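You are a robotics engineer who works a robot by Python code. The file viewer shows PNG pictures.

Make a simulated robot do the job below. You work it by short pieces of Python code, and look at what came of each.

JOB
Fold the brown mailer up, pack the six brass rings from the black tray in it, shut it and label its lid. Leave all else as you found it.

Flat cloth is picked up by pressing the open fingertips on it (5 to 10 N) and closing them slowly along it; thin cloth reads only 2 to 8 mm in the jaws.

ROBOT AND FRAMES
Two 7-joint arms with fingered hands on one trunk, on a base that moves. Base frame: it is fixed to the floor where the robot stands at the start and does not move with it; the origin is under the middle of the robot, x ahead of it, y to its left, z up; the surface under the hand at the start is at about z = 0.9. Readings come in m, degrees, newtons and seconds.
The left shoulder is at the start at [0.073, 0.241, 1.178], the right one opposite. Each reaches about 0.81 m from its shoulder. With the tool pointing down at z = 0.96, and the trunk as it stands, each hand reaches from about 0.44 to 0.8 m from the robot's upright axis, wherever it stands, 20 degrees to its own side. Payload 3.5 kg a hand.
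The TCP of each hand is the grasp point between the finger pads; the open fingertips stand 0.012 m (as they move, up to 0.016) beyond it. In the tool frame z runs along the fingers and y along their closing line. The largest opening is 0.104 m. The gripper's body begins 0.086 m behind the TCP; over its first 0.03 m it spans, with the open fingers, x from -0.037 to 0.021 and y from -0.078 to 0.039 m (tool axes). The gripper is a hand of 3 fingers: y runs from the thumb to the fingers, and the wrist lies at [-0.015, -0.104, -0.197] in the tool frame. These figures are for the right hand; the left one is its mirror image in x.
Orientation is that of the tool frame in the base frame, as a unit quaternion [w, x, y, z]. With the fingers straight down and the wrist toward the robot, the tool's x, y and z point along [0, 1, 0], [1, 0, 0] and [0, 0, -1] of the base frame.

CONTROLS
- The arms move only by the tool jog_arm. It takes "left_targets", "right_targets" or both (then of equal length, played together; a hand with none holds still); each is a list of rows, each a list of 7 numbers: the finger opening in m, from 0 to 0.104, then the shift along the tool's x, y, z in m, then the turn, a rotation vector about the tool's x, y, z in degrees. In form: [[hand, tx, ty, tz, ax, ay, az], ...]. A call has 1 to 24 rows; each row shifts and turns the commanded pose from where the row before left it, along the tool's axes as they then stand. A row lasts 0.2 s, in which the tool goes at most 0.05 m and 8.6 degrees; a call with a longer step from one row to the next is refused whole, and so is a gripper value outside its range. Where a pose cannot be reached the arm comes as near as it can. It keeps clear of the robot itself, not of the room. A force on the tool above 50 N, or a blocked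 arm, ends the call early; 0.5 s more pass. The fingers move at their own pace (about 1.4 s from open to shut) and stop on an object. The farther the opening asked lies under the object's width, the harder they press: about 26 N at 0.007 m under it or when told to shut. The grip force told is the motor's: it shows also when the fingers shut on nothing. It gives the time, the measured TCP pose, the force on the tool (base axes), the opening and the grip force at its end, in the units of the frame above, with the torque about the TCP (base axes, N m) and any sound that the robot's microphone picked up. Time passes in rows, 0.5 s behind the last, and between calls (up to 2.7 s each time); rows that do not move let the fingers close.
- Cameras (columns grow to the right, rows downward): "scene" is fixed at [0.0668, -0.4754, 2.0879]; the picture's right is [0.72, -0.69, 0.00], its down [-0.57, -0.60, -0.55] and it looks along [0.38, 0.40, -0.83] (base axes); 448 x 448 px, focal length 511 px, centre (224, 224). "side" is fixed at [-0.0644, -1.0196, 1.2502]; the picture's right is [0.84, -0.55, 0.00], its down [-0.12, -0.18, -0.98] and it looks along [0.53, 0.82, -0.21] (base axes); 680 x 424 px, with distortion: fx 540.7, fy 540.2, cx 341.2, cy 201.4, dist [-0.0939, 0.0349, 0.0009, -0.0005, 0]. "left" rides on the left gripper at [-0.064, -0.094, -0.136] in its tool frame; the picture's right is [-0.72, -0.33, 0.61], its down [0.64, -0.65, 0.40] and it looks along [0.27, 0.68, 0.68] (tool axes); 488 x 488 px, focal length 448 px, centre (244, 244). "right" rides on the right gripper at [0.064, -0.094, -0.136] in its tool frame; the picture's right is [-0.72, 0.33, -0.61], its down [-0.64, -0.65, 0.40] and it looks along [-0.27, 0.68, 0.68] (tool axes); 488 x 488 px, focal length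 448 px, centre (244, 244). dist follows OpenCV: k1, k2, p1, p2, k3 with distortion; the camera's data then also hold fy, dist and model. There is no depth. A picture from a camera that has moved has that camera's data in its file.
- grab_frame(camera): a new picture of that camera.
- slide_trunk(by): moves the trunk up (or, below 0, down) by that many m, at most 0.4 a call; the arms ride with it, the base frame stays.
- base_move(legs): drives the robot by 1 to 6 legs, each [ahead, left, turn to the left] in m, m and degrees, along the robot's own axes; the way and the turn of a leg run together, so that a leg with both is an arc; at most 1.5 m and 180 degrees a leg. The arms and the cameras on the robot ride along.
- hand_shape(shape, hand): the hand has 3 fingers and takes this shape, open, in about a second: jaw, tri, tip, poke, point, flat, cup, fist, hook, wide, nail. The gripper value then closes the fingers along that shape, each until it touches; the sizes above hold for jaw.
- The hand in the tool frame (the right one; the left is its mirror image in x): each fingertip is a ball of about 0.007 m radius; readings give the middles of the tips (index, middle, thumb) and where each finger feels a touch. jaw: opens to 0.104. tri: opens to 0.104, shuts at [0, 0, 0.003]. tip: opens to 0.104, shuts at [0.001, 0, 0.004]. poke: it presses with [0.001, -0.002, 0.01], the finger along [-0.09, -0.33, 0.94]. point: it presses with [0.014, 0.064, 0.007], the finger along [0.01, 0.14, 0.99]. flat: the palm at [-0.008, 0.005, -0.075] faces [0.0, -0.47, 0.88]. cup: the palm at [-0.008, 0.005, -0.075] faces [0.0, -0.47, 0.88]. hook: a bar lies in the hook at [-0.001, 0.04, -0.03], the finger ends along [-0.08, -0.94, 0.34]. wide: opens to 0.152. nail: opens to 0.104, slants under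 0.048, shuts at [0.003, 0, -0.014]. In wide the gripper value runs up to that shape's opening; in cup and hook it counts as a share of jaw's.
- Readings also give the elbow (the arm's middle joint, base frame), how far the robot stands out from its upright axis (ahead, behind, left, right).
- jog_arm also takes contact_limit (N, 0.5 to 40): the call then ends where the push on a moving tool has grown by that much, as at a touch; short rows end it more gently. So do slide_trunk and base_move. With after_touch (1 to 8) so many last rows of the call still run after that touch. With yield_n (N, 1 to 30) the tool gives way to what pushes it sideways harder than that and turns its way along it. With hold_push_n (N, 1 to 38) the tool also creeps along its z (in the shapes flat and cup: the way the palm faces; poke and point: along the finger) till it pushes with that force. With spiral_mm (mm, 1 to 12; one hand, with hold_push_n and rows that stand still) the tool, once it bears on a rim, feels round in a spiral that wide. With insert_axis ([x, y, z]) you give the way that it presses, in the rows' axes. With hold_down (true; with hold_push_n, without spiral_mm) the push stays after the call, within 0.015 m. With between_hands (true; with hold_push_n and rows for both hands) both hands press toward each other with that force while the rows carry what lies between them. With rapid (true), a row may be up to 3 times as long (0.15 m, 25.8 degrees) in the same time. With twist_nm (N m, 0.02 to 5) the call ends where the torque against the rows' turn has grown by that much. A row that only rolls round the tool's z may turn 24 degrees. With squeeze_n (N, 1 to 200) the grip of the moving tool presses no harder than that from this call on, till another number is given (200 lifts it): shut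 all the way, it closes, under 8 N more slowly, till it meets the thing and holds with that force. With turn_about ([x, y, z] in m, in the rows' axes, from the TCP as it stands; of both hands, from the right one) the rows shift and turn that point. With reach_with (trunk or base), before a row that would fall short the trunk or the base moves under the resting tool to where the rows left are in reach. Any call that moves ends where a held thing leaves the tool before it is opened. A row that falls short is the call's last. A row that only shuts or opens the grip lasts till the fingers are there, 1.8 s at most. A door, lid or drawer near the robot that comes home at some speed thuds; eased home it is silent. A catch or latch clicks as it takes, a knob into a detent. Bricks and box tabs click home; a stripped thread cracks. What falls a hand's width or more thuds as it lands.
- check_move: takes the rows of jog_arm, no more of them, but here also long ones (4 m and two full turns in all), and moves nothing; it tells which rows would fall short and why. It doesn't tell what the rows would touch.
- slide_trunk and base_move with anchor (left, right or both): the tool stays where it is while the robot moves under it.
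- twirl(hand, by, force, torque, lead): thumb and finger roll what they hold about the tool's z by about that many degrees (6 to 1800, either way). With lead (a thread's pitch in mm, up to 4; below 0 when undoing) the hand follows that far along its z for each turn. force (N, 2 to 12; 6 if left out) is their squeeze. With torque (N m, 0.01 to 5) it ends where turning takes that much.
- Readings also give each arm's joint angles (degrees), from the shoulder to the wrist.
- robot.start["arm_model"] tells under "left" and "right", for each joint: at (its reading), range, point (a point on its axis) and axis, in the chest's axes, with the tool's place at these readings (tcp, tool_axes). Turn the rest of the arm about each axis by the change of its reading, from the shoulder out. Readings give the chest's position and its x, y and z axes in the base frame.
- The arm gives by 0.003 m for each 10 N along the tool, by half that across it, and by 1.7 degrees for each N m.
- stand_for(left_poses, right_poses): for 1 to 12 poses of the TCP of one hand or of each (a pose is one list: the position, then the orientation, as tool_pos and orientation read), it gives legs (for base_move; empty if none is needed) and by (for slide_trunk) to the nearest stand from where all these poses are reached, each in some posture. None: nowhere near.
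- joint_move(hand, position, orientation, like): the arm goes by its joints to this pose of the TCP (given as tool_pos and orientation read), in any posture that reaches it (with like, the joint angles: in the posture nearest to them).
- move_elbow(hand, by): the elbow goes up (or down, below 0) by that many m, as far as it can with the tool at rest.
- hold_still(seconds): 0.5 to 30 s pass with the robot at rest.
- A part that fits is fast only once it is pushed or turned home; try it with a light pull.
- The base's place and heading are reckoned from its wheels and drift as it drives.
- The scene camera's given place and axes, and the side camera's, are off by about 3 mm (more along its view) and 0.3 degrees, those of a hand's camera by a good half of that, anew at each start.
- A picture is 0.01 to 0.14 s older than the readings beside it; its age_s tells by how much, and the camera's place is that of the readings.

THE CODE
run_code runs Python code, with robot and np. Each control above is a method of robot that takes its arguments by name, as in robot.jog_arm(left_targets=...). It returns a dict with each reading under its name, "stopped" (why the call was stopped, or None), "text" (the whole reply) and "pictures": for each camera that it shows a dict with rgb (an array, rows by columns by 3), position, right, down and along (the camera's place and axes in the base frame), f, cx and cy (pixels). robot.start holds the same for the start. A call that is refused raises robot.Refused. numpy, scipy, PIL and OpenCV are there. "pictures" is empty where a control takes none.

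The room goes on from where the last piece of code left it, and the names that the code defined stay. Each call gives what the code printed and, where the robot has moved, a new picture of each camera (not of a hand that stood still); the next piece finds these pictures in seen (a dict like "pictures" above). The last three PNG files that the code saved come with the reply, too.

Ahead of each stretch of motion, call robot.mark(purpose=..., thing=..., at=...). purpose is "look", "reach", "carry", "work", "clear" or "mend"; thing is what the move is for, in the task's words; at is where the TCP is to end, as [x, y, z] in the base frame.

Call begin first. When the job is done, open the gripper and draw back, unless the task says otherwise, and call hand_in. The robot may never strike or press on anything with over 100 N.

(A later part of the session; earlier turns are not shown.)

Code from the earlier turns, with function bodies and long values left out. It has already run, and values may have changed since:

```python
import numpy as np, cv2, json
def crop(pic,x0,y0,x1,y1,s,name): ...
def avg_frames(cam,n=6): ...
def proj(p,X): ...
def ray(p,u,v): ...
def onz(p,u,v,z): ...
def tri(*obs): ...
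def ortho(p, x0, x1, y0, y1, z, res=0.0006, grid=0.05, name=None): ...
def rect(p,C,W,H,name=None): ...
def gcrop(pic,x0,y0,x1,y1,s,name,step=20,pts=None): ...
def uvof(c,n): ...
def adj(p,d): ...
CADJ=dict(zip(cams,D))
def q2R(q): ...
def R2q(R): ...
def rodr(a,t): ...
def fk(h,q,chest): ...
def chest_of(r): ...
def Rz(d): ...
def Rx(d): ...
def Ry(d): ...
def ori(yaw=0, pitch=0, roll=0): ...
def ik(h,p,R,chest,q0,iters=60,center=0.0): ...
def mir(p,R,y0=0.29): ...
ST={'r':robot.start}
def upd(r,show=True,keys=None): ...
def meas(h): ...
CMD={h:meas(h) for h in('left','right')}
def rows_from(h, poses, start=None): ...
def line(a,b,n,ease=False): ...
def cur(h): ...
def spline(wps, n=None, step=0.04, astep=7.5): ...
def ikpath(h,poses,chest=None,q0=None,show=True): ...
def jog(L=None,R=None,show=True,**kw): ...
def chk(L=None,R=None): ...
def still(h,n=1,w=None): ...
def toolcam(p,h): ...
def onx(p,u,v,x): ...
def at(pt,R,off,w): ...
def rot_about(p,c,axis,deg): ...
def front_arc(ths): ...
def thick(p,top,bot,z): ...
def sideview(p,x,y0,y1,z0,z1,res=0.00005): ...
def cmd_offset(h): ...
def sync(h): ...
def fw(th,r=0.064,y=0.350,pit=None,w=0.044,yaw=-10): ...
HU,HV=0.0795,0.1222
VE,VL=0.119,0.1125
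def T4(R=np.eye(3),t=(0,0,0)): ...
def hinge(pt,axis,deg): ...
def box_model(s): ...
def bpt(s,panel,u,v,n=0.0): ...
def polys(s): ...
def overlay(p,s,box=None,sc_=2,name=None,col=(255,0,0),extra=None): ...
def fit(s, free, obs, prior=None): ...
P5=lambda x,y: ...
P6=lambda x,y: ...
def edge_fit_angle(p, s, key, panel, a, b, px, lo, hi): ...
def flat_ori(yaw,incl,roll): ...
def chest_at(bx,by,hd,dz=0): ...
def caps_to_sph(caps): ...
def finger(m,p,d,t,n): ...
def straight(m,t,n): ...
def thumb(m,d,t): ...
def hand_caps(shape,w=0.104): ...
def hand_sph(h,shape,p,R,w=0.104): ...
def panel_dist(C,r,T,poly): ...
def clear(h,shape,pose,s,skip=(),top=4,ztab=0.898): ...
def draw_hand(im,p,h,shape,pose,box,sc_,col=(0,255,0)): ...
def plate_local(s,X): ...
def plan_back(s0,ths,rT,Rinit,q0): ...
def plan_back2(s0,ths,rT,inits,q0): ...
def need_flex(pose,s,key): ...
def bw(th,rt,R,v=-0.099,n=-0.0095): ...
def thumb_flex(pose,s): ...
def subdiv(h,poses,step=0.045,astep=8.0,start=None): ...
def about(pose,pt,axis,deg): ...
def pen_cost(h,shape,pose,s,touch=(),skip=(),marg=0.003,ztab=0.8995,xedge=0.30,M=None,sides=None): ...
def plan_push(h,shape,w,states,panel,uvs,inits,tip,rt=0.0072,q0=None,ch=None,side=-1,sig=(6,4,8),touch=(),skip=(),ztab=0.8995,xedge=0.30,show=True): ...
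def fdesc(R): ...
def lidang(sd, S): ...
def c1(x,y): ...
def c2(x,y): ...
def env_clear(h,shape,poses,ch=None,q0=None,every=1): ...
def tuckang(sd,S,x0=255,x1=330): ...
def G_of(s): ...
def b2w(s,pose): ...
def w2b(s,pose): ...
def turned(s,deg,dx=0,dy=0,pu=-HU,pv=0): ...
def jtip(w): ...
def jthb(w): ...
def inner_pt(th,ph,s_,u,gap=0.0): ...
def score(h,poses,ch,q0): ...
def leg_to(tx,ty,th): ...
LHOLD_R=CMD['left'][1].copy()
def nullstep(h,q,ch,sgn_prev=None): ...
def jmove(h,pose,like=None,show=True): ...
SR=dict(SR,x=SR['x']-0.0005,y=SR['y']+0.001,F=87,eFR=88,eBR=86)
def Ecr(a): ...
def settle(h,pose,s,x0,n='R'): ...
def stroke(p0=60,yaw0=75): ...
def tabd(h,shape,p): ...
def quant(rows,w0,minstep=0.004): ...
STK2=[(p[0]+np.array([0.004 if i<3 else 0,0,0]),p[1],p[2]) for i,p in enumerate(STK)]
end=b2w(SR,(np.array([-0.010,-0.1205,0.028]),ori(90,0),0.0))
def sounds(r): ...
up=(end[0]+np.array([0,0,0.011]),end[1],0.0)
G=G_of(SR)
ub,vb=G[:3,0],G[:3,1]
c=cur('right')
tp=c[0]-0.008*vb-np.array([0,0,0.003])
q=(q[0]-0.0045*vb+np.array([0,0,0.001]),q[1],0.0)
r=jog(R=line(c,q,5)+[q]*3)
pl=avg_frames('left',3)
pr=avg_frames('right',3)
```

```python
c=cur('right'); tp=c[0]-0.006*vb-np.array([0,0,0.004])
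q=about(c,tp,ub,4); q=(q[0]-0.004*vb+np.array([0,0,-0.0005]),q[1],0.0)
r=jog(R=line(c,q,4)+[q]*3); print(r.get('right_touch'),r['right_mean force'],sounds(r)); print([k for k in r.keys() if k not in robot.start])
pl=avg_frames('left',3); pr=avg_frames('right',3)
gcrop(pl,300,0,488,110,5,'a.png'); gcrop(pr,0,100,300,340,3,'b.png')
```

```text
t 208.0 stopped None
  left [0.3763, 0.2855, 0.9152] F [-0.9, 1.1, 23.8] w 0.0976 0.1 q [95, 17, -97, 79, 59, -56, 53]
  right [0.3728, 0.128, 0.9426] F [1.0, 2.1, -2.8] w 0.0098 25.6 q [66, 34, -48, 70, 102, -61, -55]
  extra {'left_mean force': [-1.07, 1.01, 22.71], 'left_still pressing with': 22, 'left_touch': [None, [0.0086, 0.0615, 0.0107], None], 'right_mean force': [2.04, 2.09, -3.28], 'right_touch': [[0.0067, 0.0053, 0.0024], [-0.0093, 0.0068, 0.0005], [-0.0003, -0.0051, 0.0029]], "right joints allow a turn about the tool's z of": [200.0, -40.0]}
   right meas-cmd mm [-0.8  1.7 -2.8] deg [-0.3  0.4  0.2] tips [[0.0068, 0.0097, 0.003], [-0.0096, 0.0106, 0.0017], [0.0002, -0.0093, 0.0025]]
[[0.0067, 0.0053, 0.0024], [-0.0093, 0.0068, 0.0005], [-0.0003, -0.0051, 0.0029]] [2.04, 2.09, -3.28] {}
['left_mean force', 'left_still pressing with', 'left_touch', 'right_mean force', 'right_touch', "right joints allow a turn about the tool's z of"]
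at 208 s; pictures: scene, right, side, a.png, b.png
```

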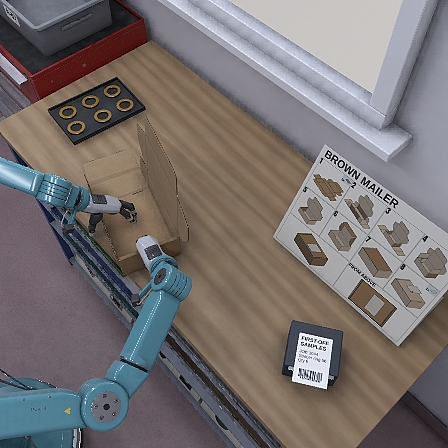

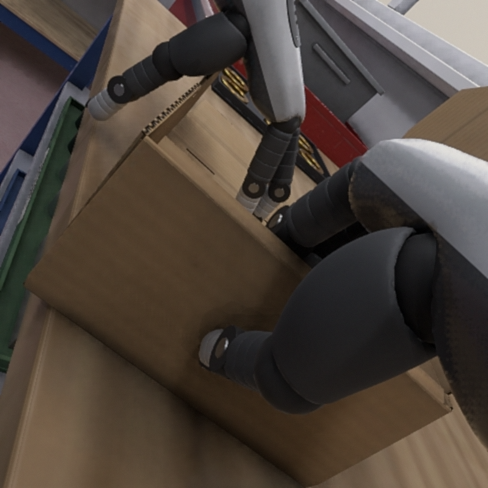

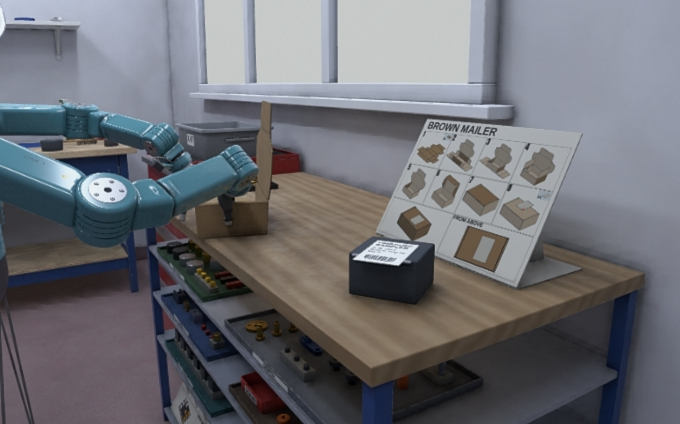

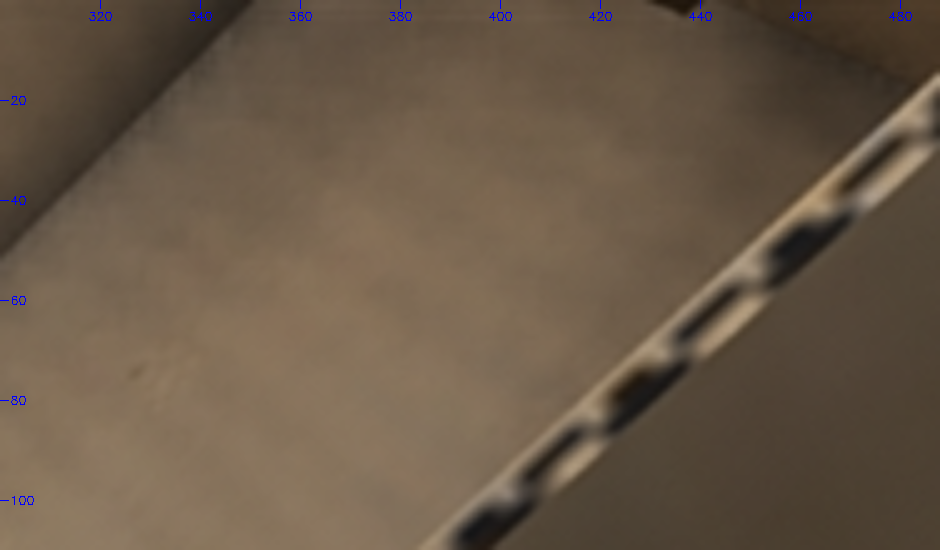

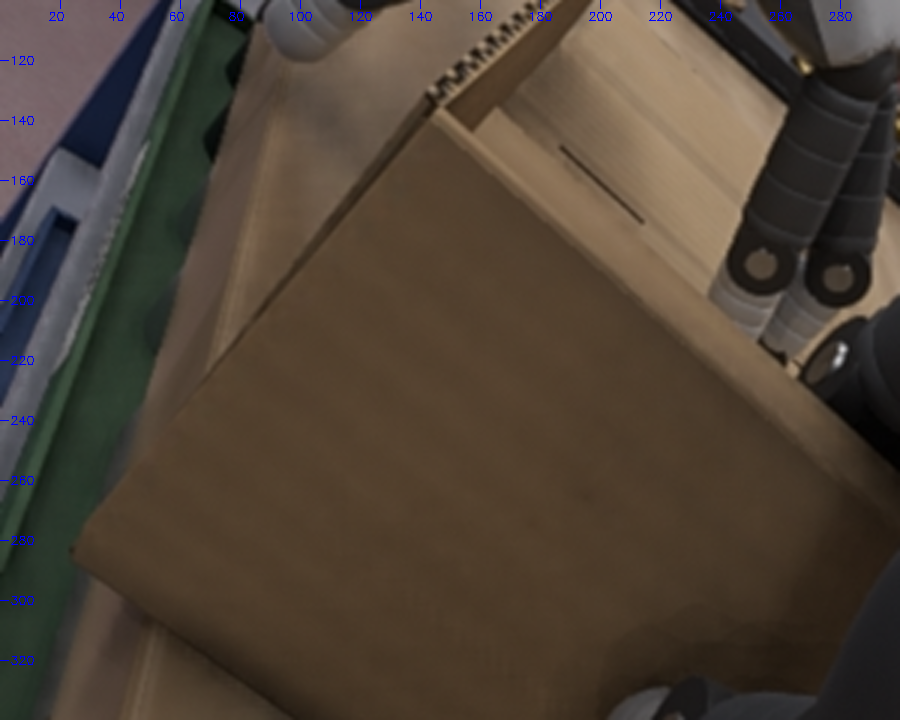

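```python
c=cur('right'); tp=c[0]-0.005*vb-np.array([0,0,0.004])
q=about(c,tp,ub,-16); q=(q[0]+0.0015*vb+np.array([0,0,-0.006]),q[1],0.0)
r=jog(R=line(c,q,6)+[q]*3); print(r.get('right_touch'),r['right_mean force'],sounds(r)); print([k for k in r.keys() if k not in robot.start])
pl=avg_frames('left',3); pr=avg_frames('right',3)
gcrop(pl,300,0,488,110,5,'a.png'); gcrop(pr,0,100,300,340,3,'b.png')
```

```text
t 212.3 stopped None
  left [0.3757, 0.2852, 0.9152] F [-0.1, 1.1, 21.8] w 0.0976 0.1 q [95, 17, -97, 79, 59, -56, 53]
  right [0.374, 0.1286, 0.9415] F [-0.2, -1.7, 4.1] w 0.0115 26.0 q [75, 30, -57, 67, 92, -68, -44]
  extra {'left_mean force': [-0.77, 0.54, 21.53], 'left_still pressing with': 22, 'left_touch': [None, [0.0094, 0.061, 0.0111], None], 'right_mean force': [0.45, -0.69, 4.05], 'right_touch': [[0.0056, 0.0054, 0.002], [-0.0106, 0.0047, -0.0003], [0.0012, -0.0045, 0.002]], "right joints allow a turn about the tool's z of": [170.0, -30.0]}
   right meas-cmd mm [-0.5  0.1  3.7] deg [ 0.1 -0.4  0.2] tips [[0.0067, 0.009, 0.0026], [-0.0102, 0.0087, 0.0007], [0.0008, -0.0094, 0.0023]]
[[0.0056, 0.0054, 0.002], [-0.0106, 0.0047, -0.0003], [0.0012, -0.0045, 0.002]] [0.45, -0.69, 4.05] {}
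['left_mean force', 'left_still pressing with', 'left_touch', 'right_mean force', 'right_touch', "right joints allow a turn about the tool's z of"]
at 213 s; pictures: scene, right, side, a.png, b.png
```

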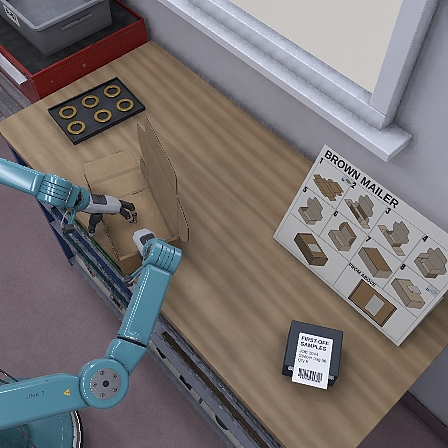

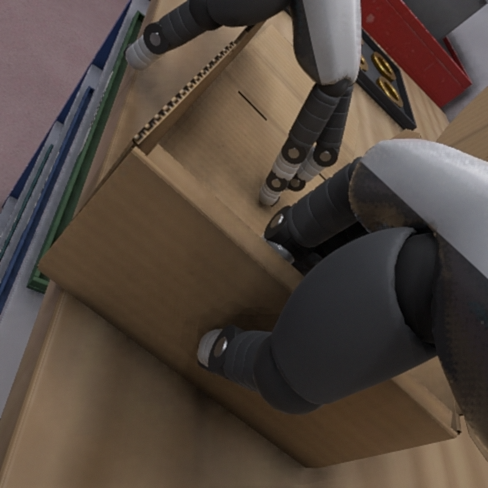

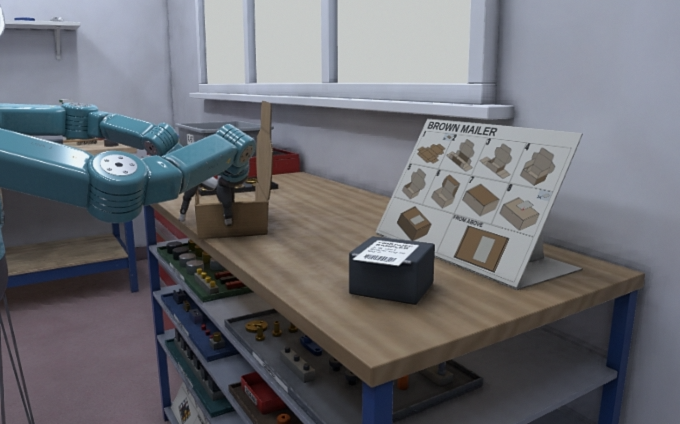

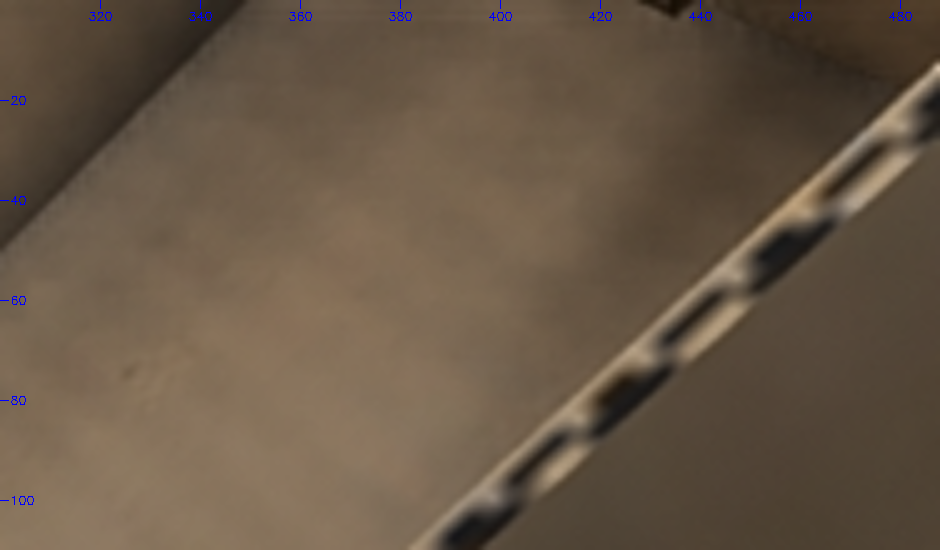

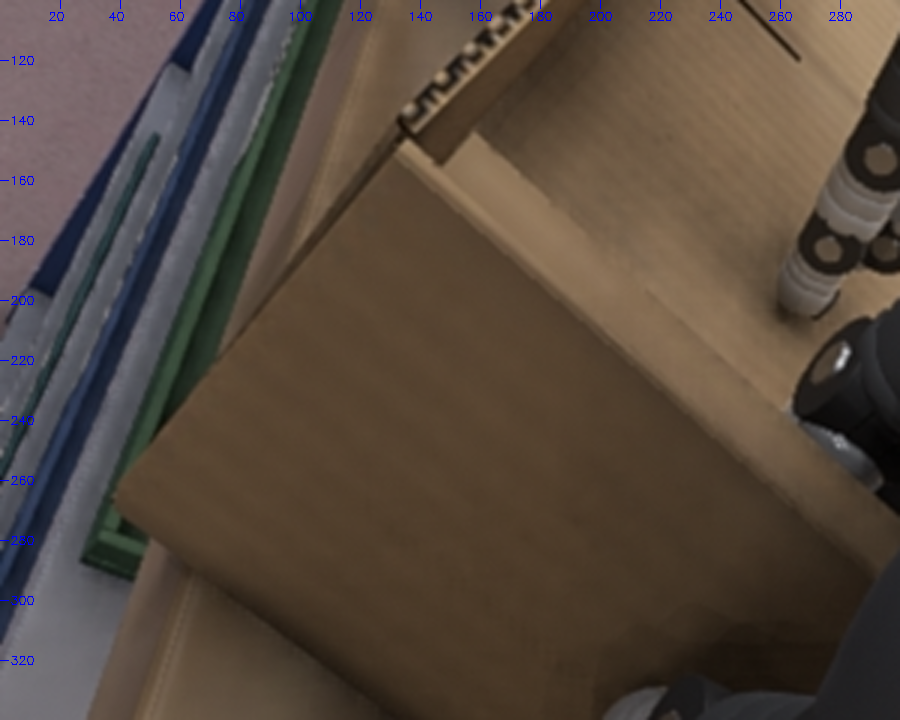

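```python
print(list(robot.start.keys()))
c=cur('right')
P=[(c[0],c[1],0.012)]*1+[(c[0],c[1],0.0165)]*3
r=jog(R=P); print(r.get('right_touch'),r['right_mean force'],sounds(r)); print(r['text'][:1500])
pl=avg_frames('left',3); gcrop(pl,300,0,488,110,5,'a.png')
```

```text
['stopped', 'text', 'time_s', 'left_tool_pos', 'left_orientation', 'left_wrist_force', 'left_torque', 'left_gripper_width', 'left_finger_force', 'left_shape', 'left_fingertips', 'left_joint angles', 'left_elbow', 'right_tool_pos', 'right_orientation', 'right_wrist_force', 'right_torque', 'right_gripper_width', 'right_finger_force', 'right_shape', 'right_fingertips', 'right_joint angles', 'right_elbow', 'trunk travel left (down, up)', 'robot x, y, heading', 'stands out', 'chest position', 'chest axes', 'pictures', 'arm_model']
t 216.6 stopped None
  left [0.3759, 0.2851, 0.9152] F [-1.0, 0.2, 21.4] w 0.0976 0.1 q [95, 17, -97, 79, 60, -56, 53]
  right [0.3738, 0.1291, 0.9412] F [-0.2, 0.8, -0.4] w 0.015 0.1 q [75, 30, -57, 68, 92, -68, -44]
  extra {'left_mean force': [-0.57, 0.76, 21.64], 'left_still pressing with': 22, 'left_touch': [None, [0.0087, 0.0621, 0.0111], None], 'right_mean force': [-0.1, 0.14, 0.51], 'right_touch': [None, [-0.0109, 0.0049, 0.0002], [-0.0009, -0.0051, 0.0035]], "right joints allow a turn about the tool's z of": [170.0, -30.0], 'heard': 'click, click'}
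   right meas-cmd mm [-0.7  0.6  3.4] deg [ 0.1 -0.4  0.2] tips [[0.0055, 0.0111, 0.0034], [-0.0115, 0.0102, 0.0014], [-0.0005, -0.0121, 0.0018]]
[None, [-0.0109, 0.0049, 0.0002], [-0.0009, -0.0051, 0.0035]] [-0.1, 0.14, 0.51] {'heard': 'click, click'}
time_s: 216.6
left_tool_pos: [0.3759, 0.2851, 0.9152]
left_orientation: [-0.006, 0.82, 0.572, -0.002]
left_wrist_force: [-1.0, 0.2, 21.4]
left_mean force: [-0.57, 0.76, 21.64]
left_still pressing with: 22
left_torque: [-0.29, -1.33, 0.03]
left_gripper_width: 0.0976
left_finger_force: 0.1
left_shape: jaw
left_fingertips: [[-0.0056, 0.0573, 0.0036], [0.0108, 0.0584, 0.0042], [0.0004, -0.059, 0.0014]]
left_touch: [-, [0.0087, 0.0621, 0.0111], -]
left_joint angles: [94.8, 16.9, -97.2, 78.7, 59.5, -56.3, 53.0]
left_elbow: [0.1348, 0.5622, 1.1536]
right_tool_pos: [0.3738, 0.1291, 0.9412]
right_orientation: [0.012, 0.17, 0.984, 0.053]
right_wrist_force: [-0.2, 0.8, -0.4]
right_mean force: [-0.1, 0.14, 0.51]
right_torque: [-0.02, 0.02, 0.0]
right_gripper_width: 0.015
right_finger_force: 0.1
right_shape: jaw
right_fingertips: [[0.0055, 0.0111, 0.0034], [-0.0115, 0.0102, 0.0014], [-0.0005, -0.0121, 0.0018]]
right_touch: [-, [-0.0109, 0.0049, 0.0002], [-0.0009, -0.0051, 0.0035]]
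right_joint angles: [75.4, 29.6, -56.7, 67.6, 91.7, -68.2, -43.9]
right_elbow: [0.0949, -0.1058, 1.0825]
right joints allow a turn about the tool's z of: [170.0, -30.0]
trunk travel left (down, up): [-0.276, 0.478]
robot x, y, heading: [-0.234, 0.2636, -0.1]
stands out: [0.69, 0.24, 0.368, 0.445]
chest position: [-0.1846, 0.2647, 1.1824]
chest axes: [[0.9893, -0.0029, -0.1456], [0.003, 1.0, -0.0001], [0.1456, -0.0003, 0.9893]]
heard: click, click
at 217 s; pictures: scene, right, side, a.png
```

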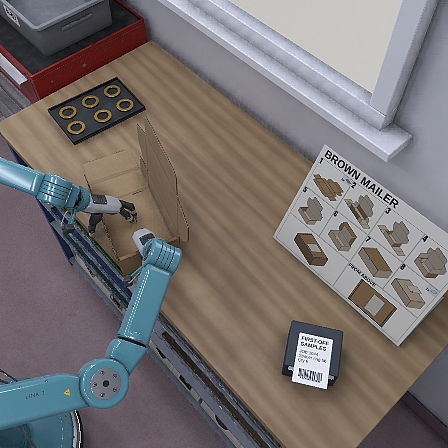

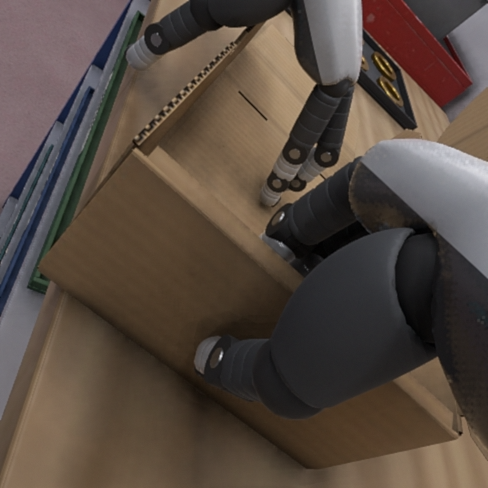

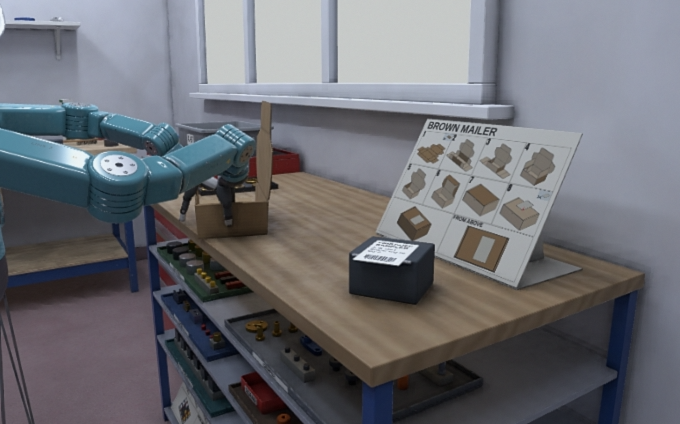

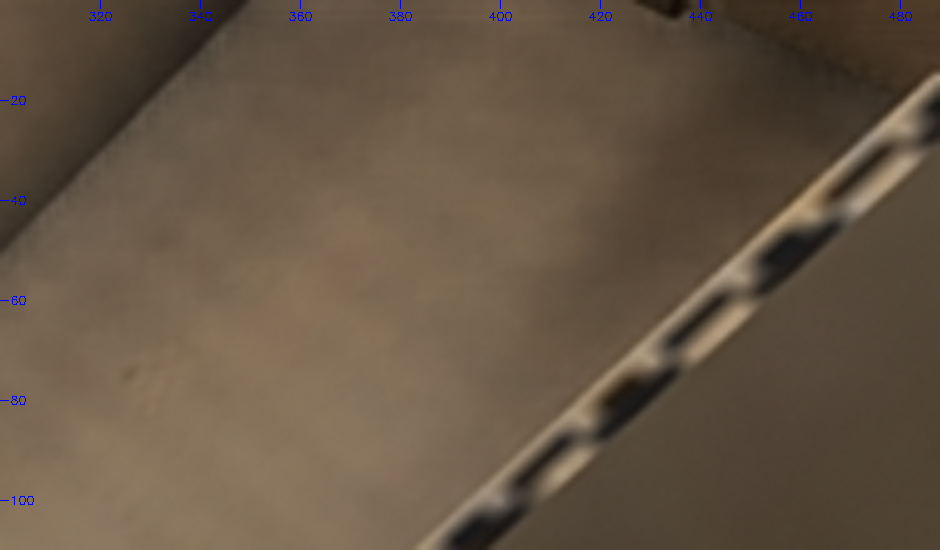

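```python
MY=np.diag([1,-1,1.]); MX=np.diag([-1,1,1.])
def mir(p): return (MY@p[0],MY@p[1]@MX,p[2])
SR=dict(SR,oR=90,iR=180,eFR=90,eBR=90,B=87,F=88,y=SR['y']-0.0015,x=SR['x']-0.0005)
S0=dict(SR,x=0,y=0,z=0,yaw=0)
wE=0.008
LI=np.array([-0.006,0.011,0.004]); LMd=np.array([0.011,0.011,0.004])
kw=dict(ztab=-0.002,xedge=-1,sig=(4,3,6),show=False)
sq=[(87,0,0.036,0.058,0.010),(87,0,0.036,0.058,0),(87,22,0.036,0.057,0),(89,45,0.035,0.056,0),(89,72,0.032,0.056,0),(89,100,0.028,0.057,0),(87,130,0.026,0.058,0)]
ini=[ori(-y,p) for y,p in [(84,32),(84,32),(84,32),(82,34),(78,36),(72,38),(64,40)]]
EBL=plan_push('left','jaw',wE,[dict(S0,B=b,eBL=a) for b,a,*_ in sq],'eBL',[(HU+h,(VE+p),g) for b,a,h,p,g in sq],ini,LI,**kw)
ini=[ori(-y,p) for y,p in [(70,30),(70,30),(72,30),(76,32),(82,34),(90,36),(98,38)]]
EFL=plan_push('left','jaw',wE,[dict(S0,F=b+1,eFL=a,eBL=86) for b,a,*_ in sq],'eFL',[(-HU-h,(VE+p),g) for b,a,h,p,g in sq],ini,LMd,**kw)
for (b,a,*_),p,q in zip(sq,EBL,EFL): print(a,np.round(p[0],3),clear('left','jaw',p,dict(S0,B=b,eBL=a),top=3,ztab=-1),'|',np.round(q[0],3),clear('left','jaw',q,dict(S0,F=b+1,eFL=a,eBL=86),top=3,ztab=-1))
STKL=[mir(p) for p in STK2]
HOLDR=(np.array([-0.005,-0.025,0.012]),ori(25,0),0.05)
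qL=ST['r']['left_joint angles']; qR=ST['r']['right_joint angles']
for rot in (20,28):
    s=turned(SR,rot-SR['yaw'],dx=0.0 if rot==20 else 0.025,pv=0.02)
    for bx,by,hd in ((-0.234,0.2636,0),(-0.18,0.2636,0),(-0.14,0.2636,0),(-0.18,0.2636,-8),(-0.18,0.33,0),(-0.14,0.33,0)):
        ch=chest_at(bx,by,hd)
        a,Q=score('left',[b2w(s,p) for p in EBL[::2]],ch,qL); a2,Q1=score('left',[b2w(s,p) for p in EFL[::2]],ch,[60,60,-50,110,80,-57,0]); b,Q2=score('left',[b2w(s,p) for p in STKL],ch,[16,22,24,64,114,-88,-100]); c_,Q3=score('right',[b2w(s,HOLDR)],ch,qR)
        print(rot,bx,by,hd,'rear %.0f front %.0f wall %.0f hold %.0f'%(a,a2,b,c_),np.round(Q[0]).astype(int),np.round(Q1[0]).astype(int),np.round(Q2[0]).astype(int))
```

```text
0 [0.105 0.189 0.031] [(8, 'eBL', 'i2'), (23, 'oL', 'th3'), (25, 'dL', 'i1')] | [-0.113  0.184  0.032] [(7, 'eFL', 'm2'), (31, 'oL', 'm3'), (38, 'sL', 'th3')]
0 [0.095 0.189 0.032] [(0, 'eBL', 'i2'), (17, 'oL', 'th3'), (20, 'sL', 'th3')] | [-0.104  0.184  0.032] [(0, 'eFL', 'm2'), (26, 'oL', 'th3'), (30, 'sL', 'th3')]
22 [0.073 0.187 0.032] [(0, 'eBL', 'i2'), (15, 'oL', 'th3'), (16, 'sL', 'th3')] | [-0.082  0.183  0.032] [(-1, 'eFL', 'm2'), (15, 'oL', 'th3'), (18, 'sL', 'th3')]
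45 [0.051 0.177 0.031] [(0, 'eBL', 'i2'), (13, 'oL', 'th3'), (19, 'sL', 'th3')] | [-0.06   0.174  0.03 ] [(-1, 'eFL', 'm2'), (12, 'oL', 'th3'), (20, 'sL', 'th3')]
72 [0.033 0.157 0.028] [(0, 'eBL', 'i2'), (10, 'oL', 'th3'), (24, 'sL', 'th2')] | [-0.042  0.155  0.027] [(-1, 'eFL', 'm2'), (9, 'oL', 'th3'), (25, 'sL', 'th2')]
100 [0.025 0.13  0.024] [(0, 'eBL', 'i2'), (5, 'oL', 'th3'), (12, 'floor', 'th3')] | [-0.032  0.131  0.023] [(-1, 'eFL', 'i2'), (4, 'oL', 'th3'), (11, 'floor', 'th3')]
130 [0.029 0.102 0.023] [(0, 'eBL', 'm3'), (4, 'floor', 'th3'), (9, 'oL', 'th3')] | [-0.034  0.106  0.023] [(-1, 'eFL', 'i3'), (4, 'floor', 'th3'), (7, 'oL', 'th3')]
20 -0.234 0.2636 0 rear -1239 front 9 wall 30 hold 23 [ 84  18 -37   3 112 -77 -98] [ 42  63 -48 117  76 -25 -12] [  21   18   23   60  110  -85 -101]
20 -0.18 0.2636 0 rear 43 front 15 wall 30 hold 35 [ 62  31 -25  47 104 -72 -77] [ 36  71 -47 129  62 -19   3] [ 10  18  25  73 113 -85 -99]
20 -0.14 0.2636 0 rear 36 front 7 wall 30 hold 40 [ 52  38 -25  66 107 -68 -70] [ 27  77 -44 137  46 -16  19] [  2  17  27  80 116 -85 -98]
20 -0.18 0.2636 -8 rear 38 front 10 wall 29 hold 20 [ 50  44 -18  61 109 -69 -72] [ 15  89 -36 134   8  -7  62] [  2  18  36  77 116 -86 -98]
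20 -0.18 0.33 0 rear 44 front 13 wall 35 hold 45 [ 60  29 -30  57 103 -63 -69] [ 38  57 -49 131  42 -32  19] [  6  12  20  83 111 -76 -97]
20 -0.14 0.33 0 rear 35 front 5 wall 28 hold 50 [ 53  36 -32  74 105 -58 -62] [ 31  61 -47 139  33 -33  27] [ -2  11  21  90 113 -77 -97]
28 -0.234 0.2636 0 rear 26 front 22 wall 35 hold -21 [ 71  25 -23  28 100 -69 -82] [ 40  59 -46 122  46 -29  18] [ 12  12  26  75 108 -76 -98]
28 -0.18 0.2636 0 rear 43 front 11 wall 34 hold 27 [ 54  37 -26  62 104 -62 -67] [ 31  66 -43 133  34 -29  30] [  2  11  28  85 111 -77 -97]
28 -0.14 0.2636 0 rear 33 front 3 wall 26 hold 34 [ 46  44 -25  76 107 -56 -62] [ 23  71 -40 141  22 -29  41] [ -5  10  30  91 114 -78 -98]
28 -0.18 0.2636 -8 rear 35 front 5 wall 29 hold -6 [ 41  49 -16  72 109 -58 -65] [ 13  82 -33 139   6 -22  64] [ -4  10  39  88 114 -79 -97]
28 -0.18 0.33 0 rear 42 front 10 wall 30 hold 37 [ 55  36 -34  70 102 -52 -58] [ 36  51 -49 134  24 -43  34] [ -2   7  20  93 110 -67 -98]
28 -0.14 0.33 0 rear 33 front 2 wall 21 hold 44 [  91   54 -104   84   -8   24   86] [ 30  54 -48 142  17 -45  39] [ -9   6  21  99 112 -68 -99]
at 217 s; pictures: none, as the robot has not moved
```

```python
SN=turned(SR,26-SR['yaw'],dx=0.012,pv=0.02)
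ch=chest_of(ST['r'])
for hy,hu in((0,-0.015),(-10,-0.015),(10,-0.02)):
    print(hy,score('right',[b2w(SN,(np.array([hu,-0.025,0.012]),ori(hy,0),0.05))],ch,qR))
print(score('left',[b2w(SN,p) for p in EBL[::2]],ch,[60,30,-25,50,100,-70,-80])[0])
CMD['left']=(CMD['left'][0],LHOLD_R); sync('left'); cl=cur('left'); print(cl[0],meas('left')[0])
pinL=b2w(SR,(np.array([-0.0815,0.02,0.022]),ori(10,0),0.0))
PL=spline([cl,(meas('left')[0]+np.array([-0.001,0,0.005]),cl[1],0.1),pinL],n=5); PL=[(p[0],p[1],w) for p,w in zip(PL,[0.104,0.09,0.07,0.05,0.0])]+[pinL]*6
cr=cur('right')
waitR=(np.array([0.335,0.075,1.03]),ori(40,0),0.05)
PR=[(cr[0],cr[1],0.05)]+spline([(cr[0],cr[1],0.05),(cr[0]+np.array([-0.002,-0.004,0.062]),ori(64,4),0.05),waitR],n=10)
PL=[(cl[0],cl[1],0.104)]*0+PL
cc=chk(L=PL,R=PR)
robot.mark(purpose='reach',thing='mailer front wall',at=[float(x) for x in pinL[0]])
r=jog(L=PL,R=PR); print(r.get('left_touch'),sounds(r))
```

```text
0 (np.float64(21.677209796750525), [array([ 84.5408,  -1.3228, -71.743 ,  41.1001,  57.0492, -55.5377,  16.7394])])
-10 (np.float64(20.885216803239015), [array([ 84.6076,  -2.1148, -73.3148,  43.06  ,  49.6898, -58.698 ,  31.7441])])
10 (np.float64(22.787715412957457), [array([ 84.2168,  -0.2123, -69.7606,  40.0366,  64.6316, -54.6714,   1.4354])])
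13.36042639702301
[0.3723 0.2881 0.9003] [0.3759 0.2851 0.9152]
every row is in reach
t 222.2 stopped None
  left [0.3577, 0.2855, 0.9263] F [0.3, 0.0, 0.0] w 0.0455 10.1 q [96, 16, -97, 83, 58, -67, 66]
  right [0.3367, 0.0749, 1.0328] F [0.8, -0.2, -0.5] w 0.0495 0.2 q [83, 45, -59, 96, 77, -74, 6]
  extra {"left joints allow a turn about the tool's z of": [90.0, -80.0], "right joints allow a turn about the tool's z of": [170.0, -90.0]}
   left meas-cmd mm [ 1.9 -2.1  1.8] deg [0.9 3.2 0.4] tips [[-0.0063, 0.0073, 0.0048], [0.0114, 0.0059, 0.0034], [0.0005, -0.0552, 0.0034]]
   (cmd reset to measured)
   right meas-cmd mm [ 1.7 -0.1  2.8] deg [-0.   0.  -0.1] tips [[0.0055, 0.0323, 0.0044], [-0.0104, 0.032, 0.0025], [-0.0008, -0.0327, 0.002]]
None {}
at 222 s; pictures: scene, right, left, side
```

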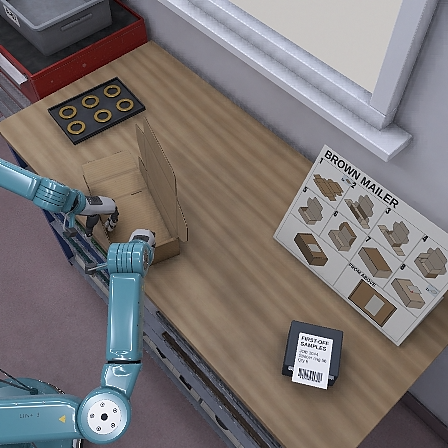

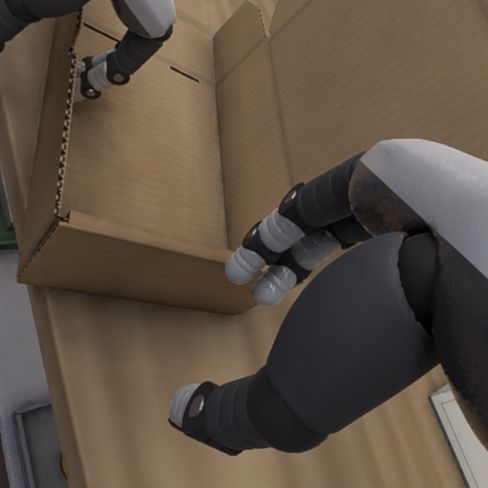

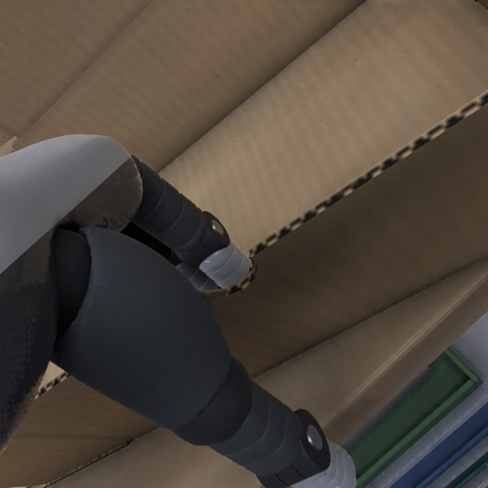

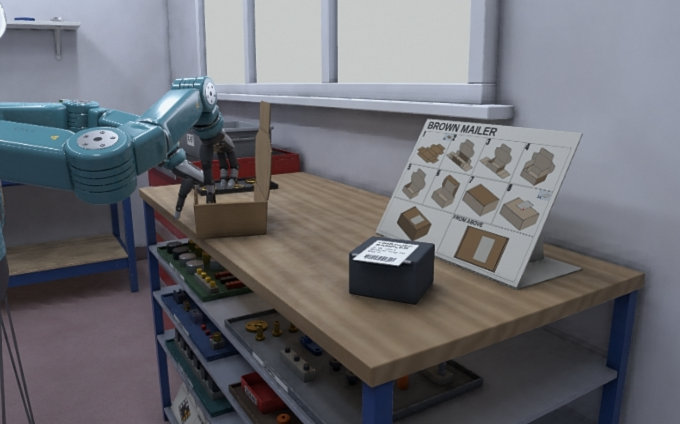

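```python
sync('left'); c=cur('left')
pinL=b2w(SR,(np.array([-0.0815,0.02,0.022]),ori(10,0),0.0))
r=jog(L=[(pinL[0],pinL[1],0.06)]*1); 
r=jog(L=[pinL]); print(r.get('left_touch'))
```

```text
t 224.7 stopped None
  left [0.346, 0.288, 0.9238] F [-0.6, 0.5, -0.8] w 0.0408 0.1 q [97, 18, -99, 90, 52, -66, 73]
  right [0.3365, 0.0749, 1.0328] F [0.6, -0.4, -0.2] w 0.0495 0.0 q [83, 45, -59, 95, 77, -74, 6]
  extra {"left joints allow a turn about the tool's z of": [100.0, -90.0]}
   left meas-cmd mm [-9.8  0.4 -0.7] deg [-0.  -0.2  0.1] tips [[-0.0061, 0.0306, 0.0034], [0.0113, 0.0284, 0.0034], [-0.0003, -0.0332, 0.0027]]
   (cmd reset to measured)
t 225.6 stopped None
  left [0.3562, 0.2891, 0.924] F [0.6, 0.6, 0.6] w 0.0322 0.0 q [97, 18, -98, 87, 54, -65, 70]
  right [0.3367, 0.0749, 1.0325] F [-0.4, -0.1, -0.4] w 0.0495 0.0 q [83, 45, -59, 95, 77, -74, 6]
  extra {"left joints allow a turn about the tool's z of": [90.0, -90.0]}
   left meas-cmd mm [ 0.4  1.5 -0.5] deg [ 0.3 -0.  -0.3] tips [[-0.0058, 0.0256, 0.0042], [0.0109, 0.0234, 0.004], [0.0006, -0.0232, 0.0029]]
None
at 226 s; pictures: scene, left, side
```

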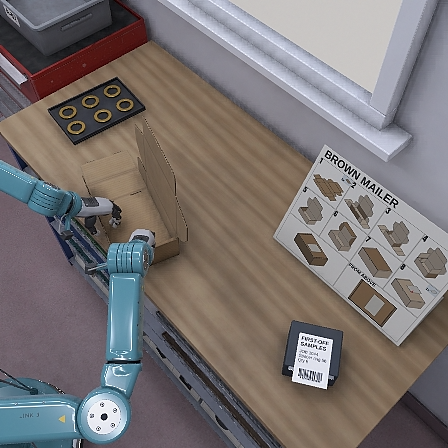

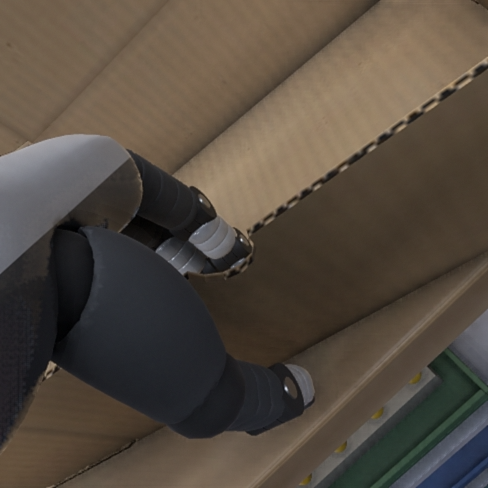

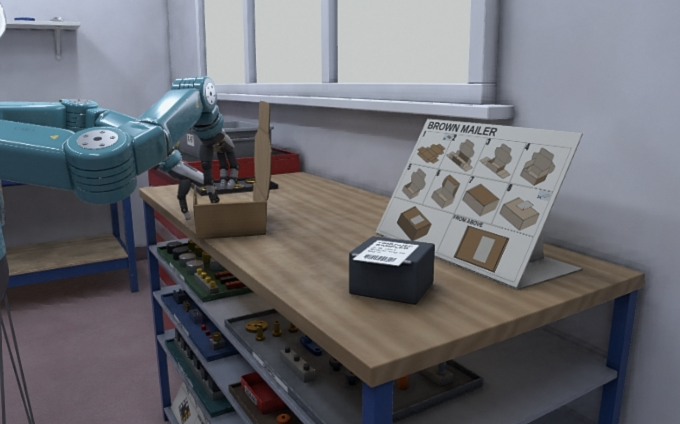

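```python
c=cur('left'); n=9
PL=[c]*2
for t in np.arange(1,n+1)/n:
    e=0.6*t+0.4*(3*t*t-2*t**3); p=about(c,c[0],(0,0,1),46*e); PL.append((p[0]+np.array([0.014*e,0,0]),p[1],0.0))
cc=chk(L=PL)
robot.mark(purpose='carry',thing='mailer',at=[float(x) for x in PL[-1][0]])
r=jog(L=PL); print(r.get('left_touch'),sounds(r))
sc=adj(avg_frames('scene',4),CADJ['scene'])
overlay(sc,dict(SN,z=0.9),(20,80,240,300),4,'a.png')
```

```text
every row is in reach
t 229.8 stopped None
  left [0.3699, 0.2884, 0.9255] F [-0.5, 0.0, 0.7] w 0.0004 26.0 q [95, 2, -96, 68, 53, -92, 104]
  right [0.3366, 0.0749, 1.0325] F [-0.2, 0.1, -0.6] w 0.0495 0.1 q [83, 45, -59, 96, 77, -74, 6]
  extra {'left_touch': [[-0.0055, 0.0001, 0.0024], [0.0108, 0.0029, 0.0035], [-0.0013, -0.0024, 0.0022]], "left joints allow a turn about the tool's z of": [130.0, -30.0]}
   left meas-cmd mm [0.1 0.8 1. ] deg [-0.1  0.1 -0.5] tips [[-0.0059, 0.0043, 0.0032], [0.0094, 0.0072, 0.0035], [0.0002, -0.007, 0.002]]
[[-0.0055, 0.0001, 0.0024], [0.0108, 0.0029, 0.0035], [-0.0013, -0.0024, 0.0022]] {}
at 230 s; pictures: scene, left, side, a.png
```

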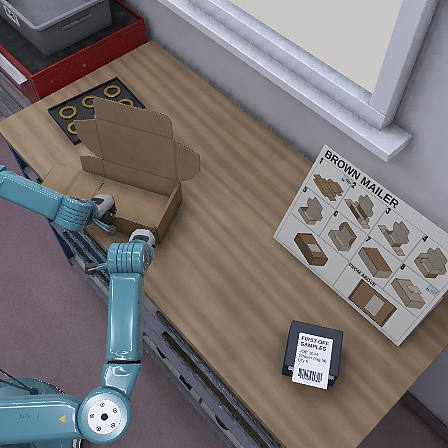

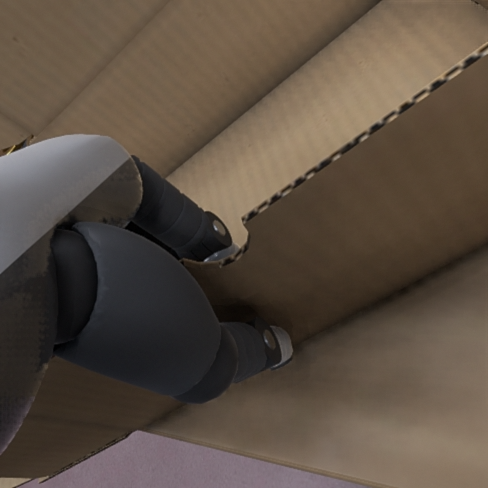

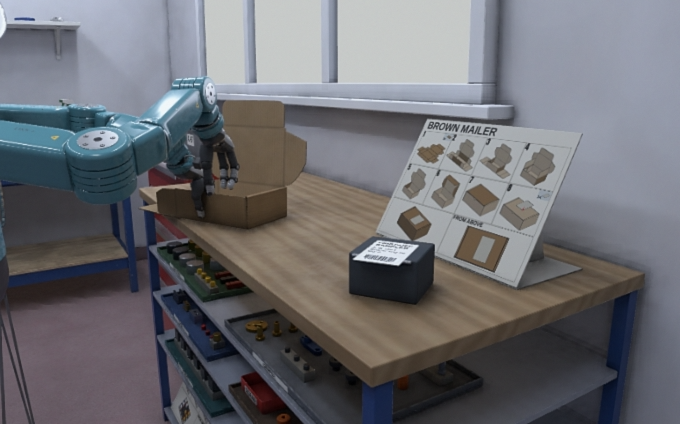

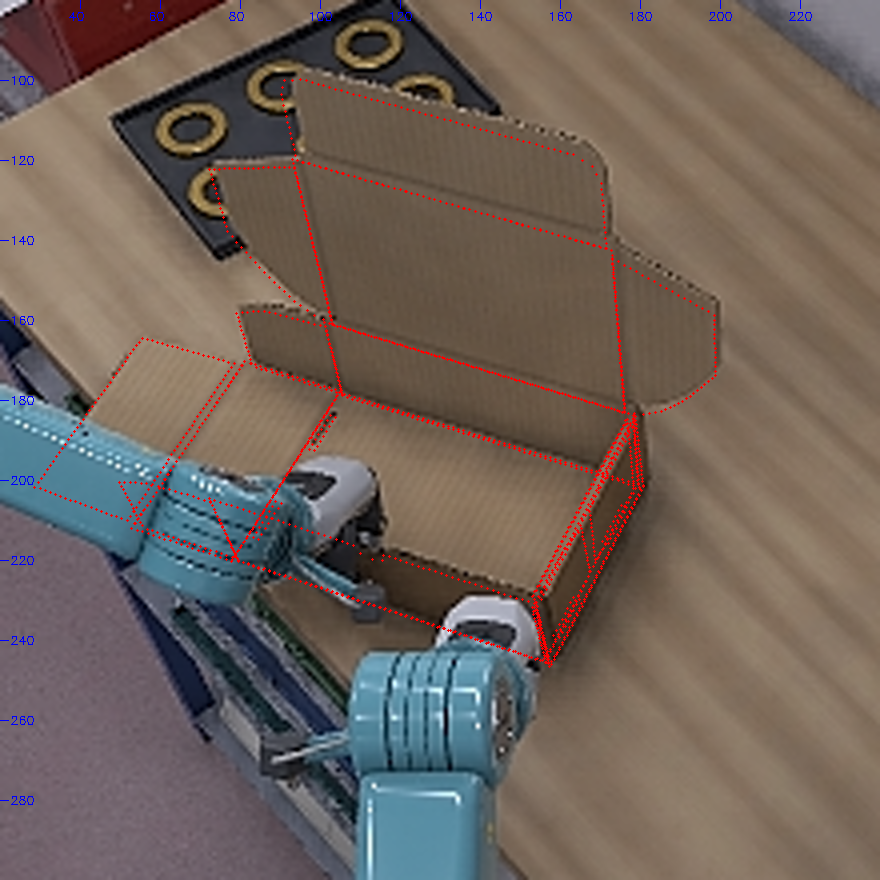

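```python
SN=dict(SN,x=SN['x']+0.001,y=SN['y']+0.0005,yaw=26.3,z=0.902,B=86,F=89)
sq=[(87,0,0.042,0.058,0.012),(87,0,0.042,0.058,0),(88,22,0.042,0.057,0),(90,45,0.042,0.056,0),(90,72,0.040,0.056,0),(89,100,0.038,0.056,0),(87,128,0.037,0.056,0)]
ini=[ori(-y,p) for y,p in [(84,32),(84,32),(84,32),(82,33),(78,34),(72,35),(64,36)]]
EBL=plan_push('left','jaw',wE,[dict(S0,B=b,eBL=a,eFL=86) for b,a,*_ in sq],'eBL',[(HU+h,(VE+p),g) for b,a,h,p,g in sq],ini,LI,**kw)
ini=[ori(-y,p) for y,p in [(80,30),(80,30),(81,30),(83,32),(87,33),(92,34),(98,35)]]
EFL=plan_push('left','jaw',wE,[dict(S0,F=max(b,88.5),eFL=a) for b,a,*_ in sq],'eFL',[(-HU-h,(VE+p),g) for b,a,h,p,g in sq],ini,LMd,**kw)
for (b,a,*_),p,q in zip(sq,EBL,EFL): print(a,np.round(p[0],3),clear('left','jaw',p,dict(S0,B=b,eBL=a,eFL=86),top=3,ztab=-1),'|',np.round(q[0],3),clear('left','jaw',q,dict(S0,F=b+1,eFL=a),top=3,ztab=-1))
c=cur('left'); st=b2w(SN,EFL[0])
a1=(c[0]+np.array([0,0,0.002]),c[1],0.03)
a2=b2w(SN,(np.array([-0.083,0.035,0.098]),ori(2,4),0.03))
a3=b2w(SN,(np.array([-0.125,0.12,0.092]),ori(-42,18),0.016))
PL=[a1]+spline([a1,a2,a3,st],step=0.04,astep=8); PL=quant(PL,0.03)
cr=cur('right'); HR=b2w(SN,(np.array([-0.008,-0.025,0.0155]),ori(10,0),0.04))
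b1=b2w(SN,(np.array([-0.02,-0.05,0.125]),ori(11,0),0.04))
PR=spline([cr,b1,HR],n=len(PL)-4); PR=[cr]*4+[(p[0],p[1],0.04) for p in PR]
print(len(PL),len(PR))
for p,q in zip(PL,PR):
    C,r_,_=hand_sph('left','jaw',*p); C2,r2,_=hand_sph('right','jaw',*q)
    print(clear('left','jaw',p,SN,top=1,ztab=0),clear('right','jaw',q,SN,top=2,ztab=0),round((np.linalg.norm(C[:,None]-C2[None],axis=-1)-r_[:,None]-r2[None]).min()*1e3),p[2])
cc=chk(L=PL,R=PR); o=ikpath('left',PL[::3]+[PL[-1]])
```

```text
0 [0.107 0.189 0.037] [(10, 'eBL', 'i2'), (22, 'dL', 'i1'), (29, 'oL', 'th3')] | [-0.114  0.186  0.038] [(10, 'eFL', 'm2'), (36, 'oL', 'th3'), (40, 'sL', 'th3')]
0 [0.095 0.189 0.038] [(0, 'eBL', 'i2'), (21, 'dL', 'i1'), (23, 'oL', 'th3')] | [-0.103  0.187  0.038] [(-1, 'eFL', 'm2'), (28, 'oL', 'th3'), (32, 'sL', 'th3')]
22 [0.073 0.187 0.038] [(0, 'eBL', 'i2'), (21, 'oL', 'th3'), (21, 'sL', 'th3')] | [-0.081  0.185  0.038] [(0, 'eFL', 'm2'), (21, 'oL', 'th3'), (22, 'sL', 'th3')]
45 [0.051 0.177 0.038] [(0, 'eBL', 'i2'), (20, 'dL', 'm1'), (20, 'oL', 'th3')] | [-0.059  0.175  0.037] [(0, 'eFL', 'm2'), (20, 'oL', 'th3'), (25, 'sL', 'th3')]
72 [0.033 0.158 0.035] [(-1, 'eBL', 'i2'), (17, 'oL', 'th3'), (27, 'dL', 'm1')] | [-0.041  0.156  0.035] [(0, 'eFL', 'm2'), (17, 'oL', 'th3'), (31, 'F', 'i2')]
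100 [0.026 0.131 0.034] [(-1, 'eBL', 'i2'), (16, 'oL', 'th3'), (20, 'floor', 'th3')] | [-0.033  0.131  0.034] [(-1, 'eFL', 'i2'), (16, 'oL', 'th3'), (21, 'floor', 'th3')]
128 [0.031 0.105 0.034] [(-1, 'eBL', 'm2'), (11, 'eFL', 'th2'), (16, 'floor', 'th3')] | [-0.035  0.109  0.033] [(-1, 'eFL', 'i2'), (15, 'floor', 'th3'), (16, 'oL', 'th3')]
15 15
[(11, 'F', 'm3')] [(97, 'oR', 'i2'), (99, 'F', 'i2')] 44 0.03
[(12, 'F', 'm3')] [(97, 'oR', 'i2'), (99, 'F', 'i2')] 56 0.03
[(19, 'F', 'm3')] [(97, 'oR', 'i2'), (99, 'F', 'i2')] 72 0.03
[(17, 'F', 'i3')] [(97, 'oR', 'i2'), (99, 'F', 'i2')] 97 0.03
[(12, 'F', 'i3')] [(66, 'oR', 'm3'), (68, 'F', 'm3')] 88 0.02579673610067707
[(11, 'F', 'm3')] [(41, 'oR', 'm3'), (43, 'F', 'm3')] 91 0.02579673610067707
[(13, 'F', 'm3')] [(37, 'iR', 'm3'), (37, 'sR', 'm3')] 115 0.021419396731985202
[(17, 'F', 'm3')] [(40, 'F', 'th3'), (42, 'iR', 'm3')] 140 0.021419396731985202
[(21, 'F', 'm3')] [(38, 'F', 'th3'), (48, 'iR', 'th3')] 133 0.017042057363293336
[(21, 'F', 'm3')] [(42, 'F', 'th3'), (55, 'iR', 'th3')] 132 0.017042057363293336
[(21, 'eFL', 'm3')] [(46, 'F', 'th3'), (57, 'L', 'm1')] 138 0.017042057363293336
[(19, 'eFL', 'm3')] [(43, 'F', 'th3'), (52, 'L', 'm1')] 144 0.012344767823639276
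[(17, 'eFL', 'm3')] [(33, 'F', 'th3'), (46, 'L', 'm1')] 144 0.012344767823639276
[(13, 'eFL', 'm2')] [(26, 'F', 'th2'), (41, 'L', 'm1')] 140 0.012344767823639276
[(11, 'eFL', 'm2')] [(4, 'floor', 'th3'), (16, 'F', 'th1')] 137 0.008
every row is in reach
[0.37  0.288 0.926] err 0.000 m 23 [ 95   1 -96  67  53 -92 104] [0.14 0.48 1.16]
[0.353 0.305 1.   ] err 0.000 m 24 [105  12 -97  89  54 -91 100] [0.14 0.54 1.21]
[0.312 0.332 0.998] err 0.000 m 30 [102  28 -96 114  41 -83  93] [0.12 0.62 1.19]
[0.283 0.362 0.993] err 0.000 m 16 [ 93  46 -91 128  30 -66  75] [0.07 0.7  1.15]
[0.27  0.396 0.967] err 0.000 m 18 [ 83  63 -89 126  33 -31  52] [-0.    0.76  1.14]
[0.266 0.421 0.94 ] err 0.000 m 26 [ 104   64 -121  116   50    2   30] [-0.01  0.77  1.18]
at 230 s; pictures: scene, side
```

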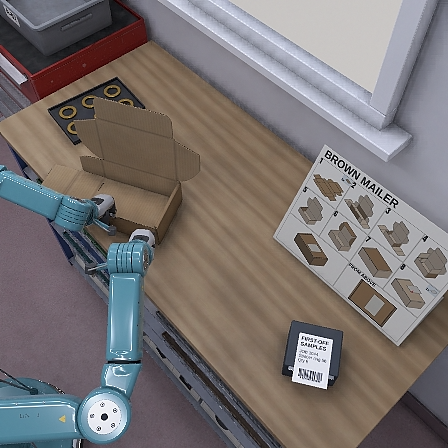

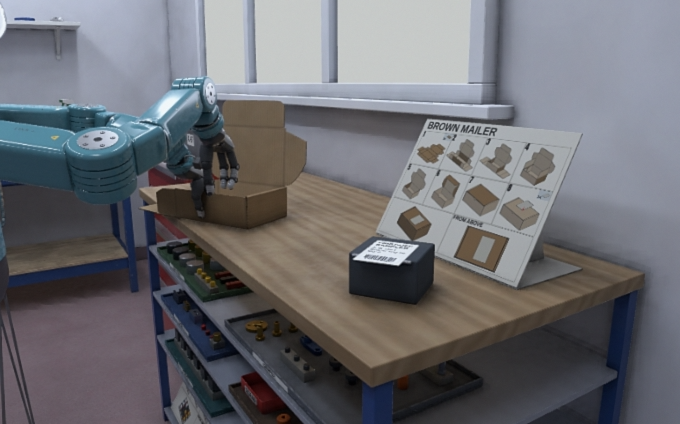

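```python
WF=[b2w(SN,p) for p in EFL]; WB=[b2w(SN,p) for p in EBL]; WL=[b2w(SN,(p[0],p[1],min(p[2],0.104))) for p in STKL]
cc=chk(L=PL[:1]+PL[3::2]+WF[1::2]+[WF[-1],WB[0],WB[3],WB[6],WL[0],WL[3],WL[6],WL[9]])
ch=chest_of(ST['r'])
for q0 in ([40,59,-46,122,46,-29,18],[20,50,-20,115,60,-40,0],[60,40,-60,115,40,-50,20]):
    print(np.round(ik('left',st[0],st[1],ch,q0,40,0.0)[0]))
```

```text
every row is in reach
[ 55.  65. -62. 116.  87. -20. -19.]
[ 30.  52. -27. 116.  80. -40. -24.]
[ 58.  66. -66. 116.  88. -19. -19.]
at 230 s; pictures: scene, side
```

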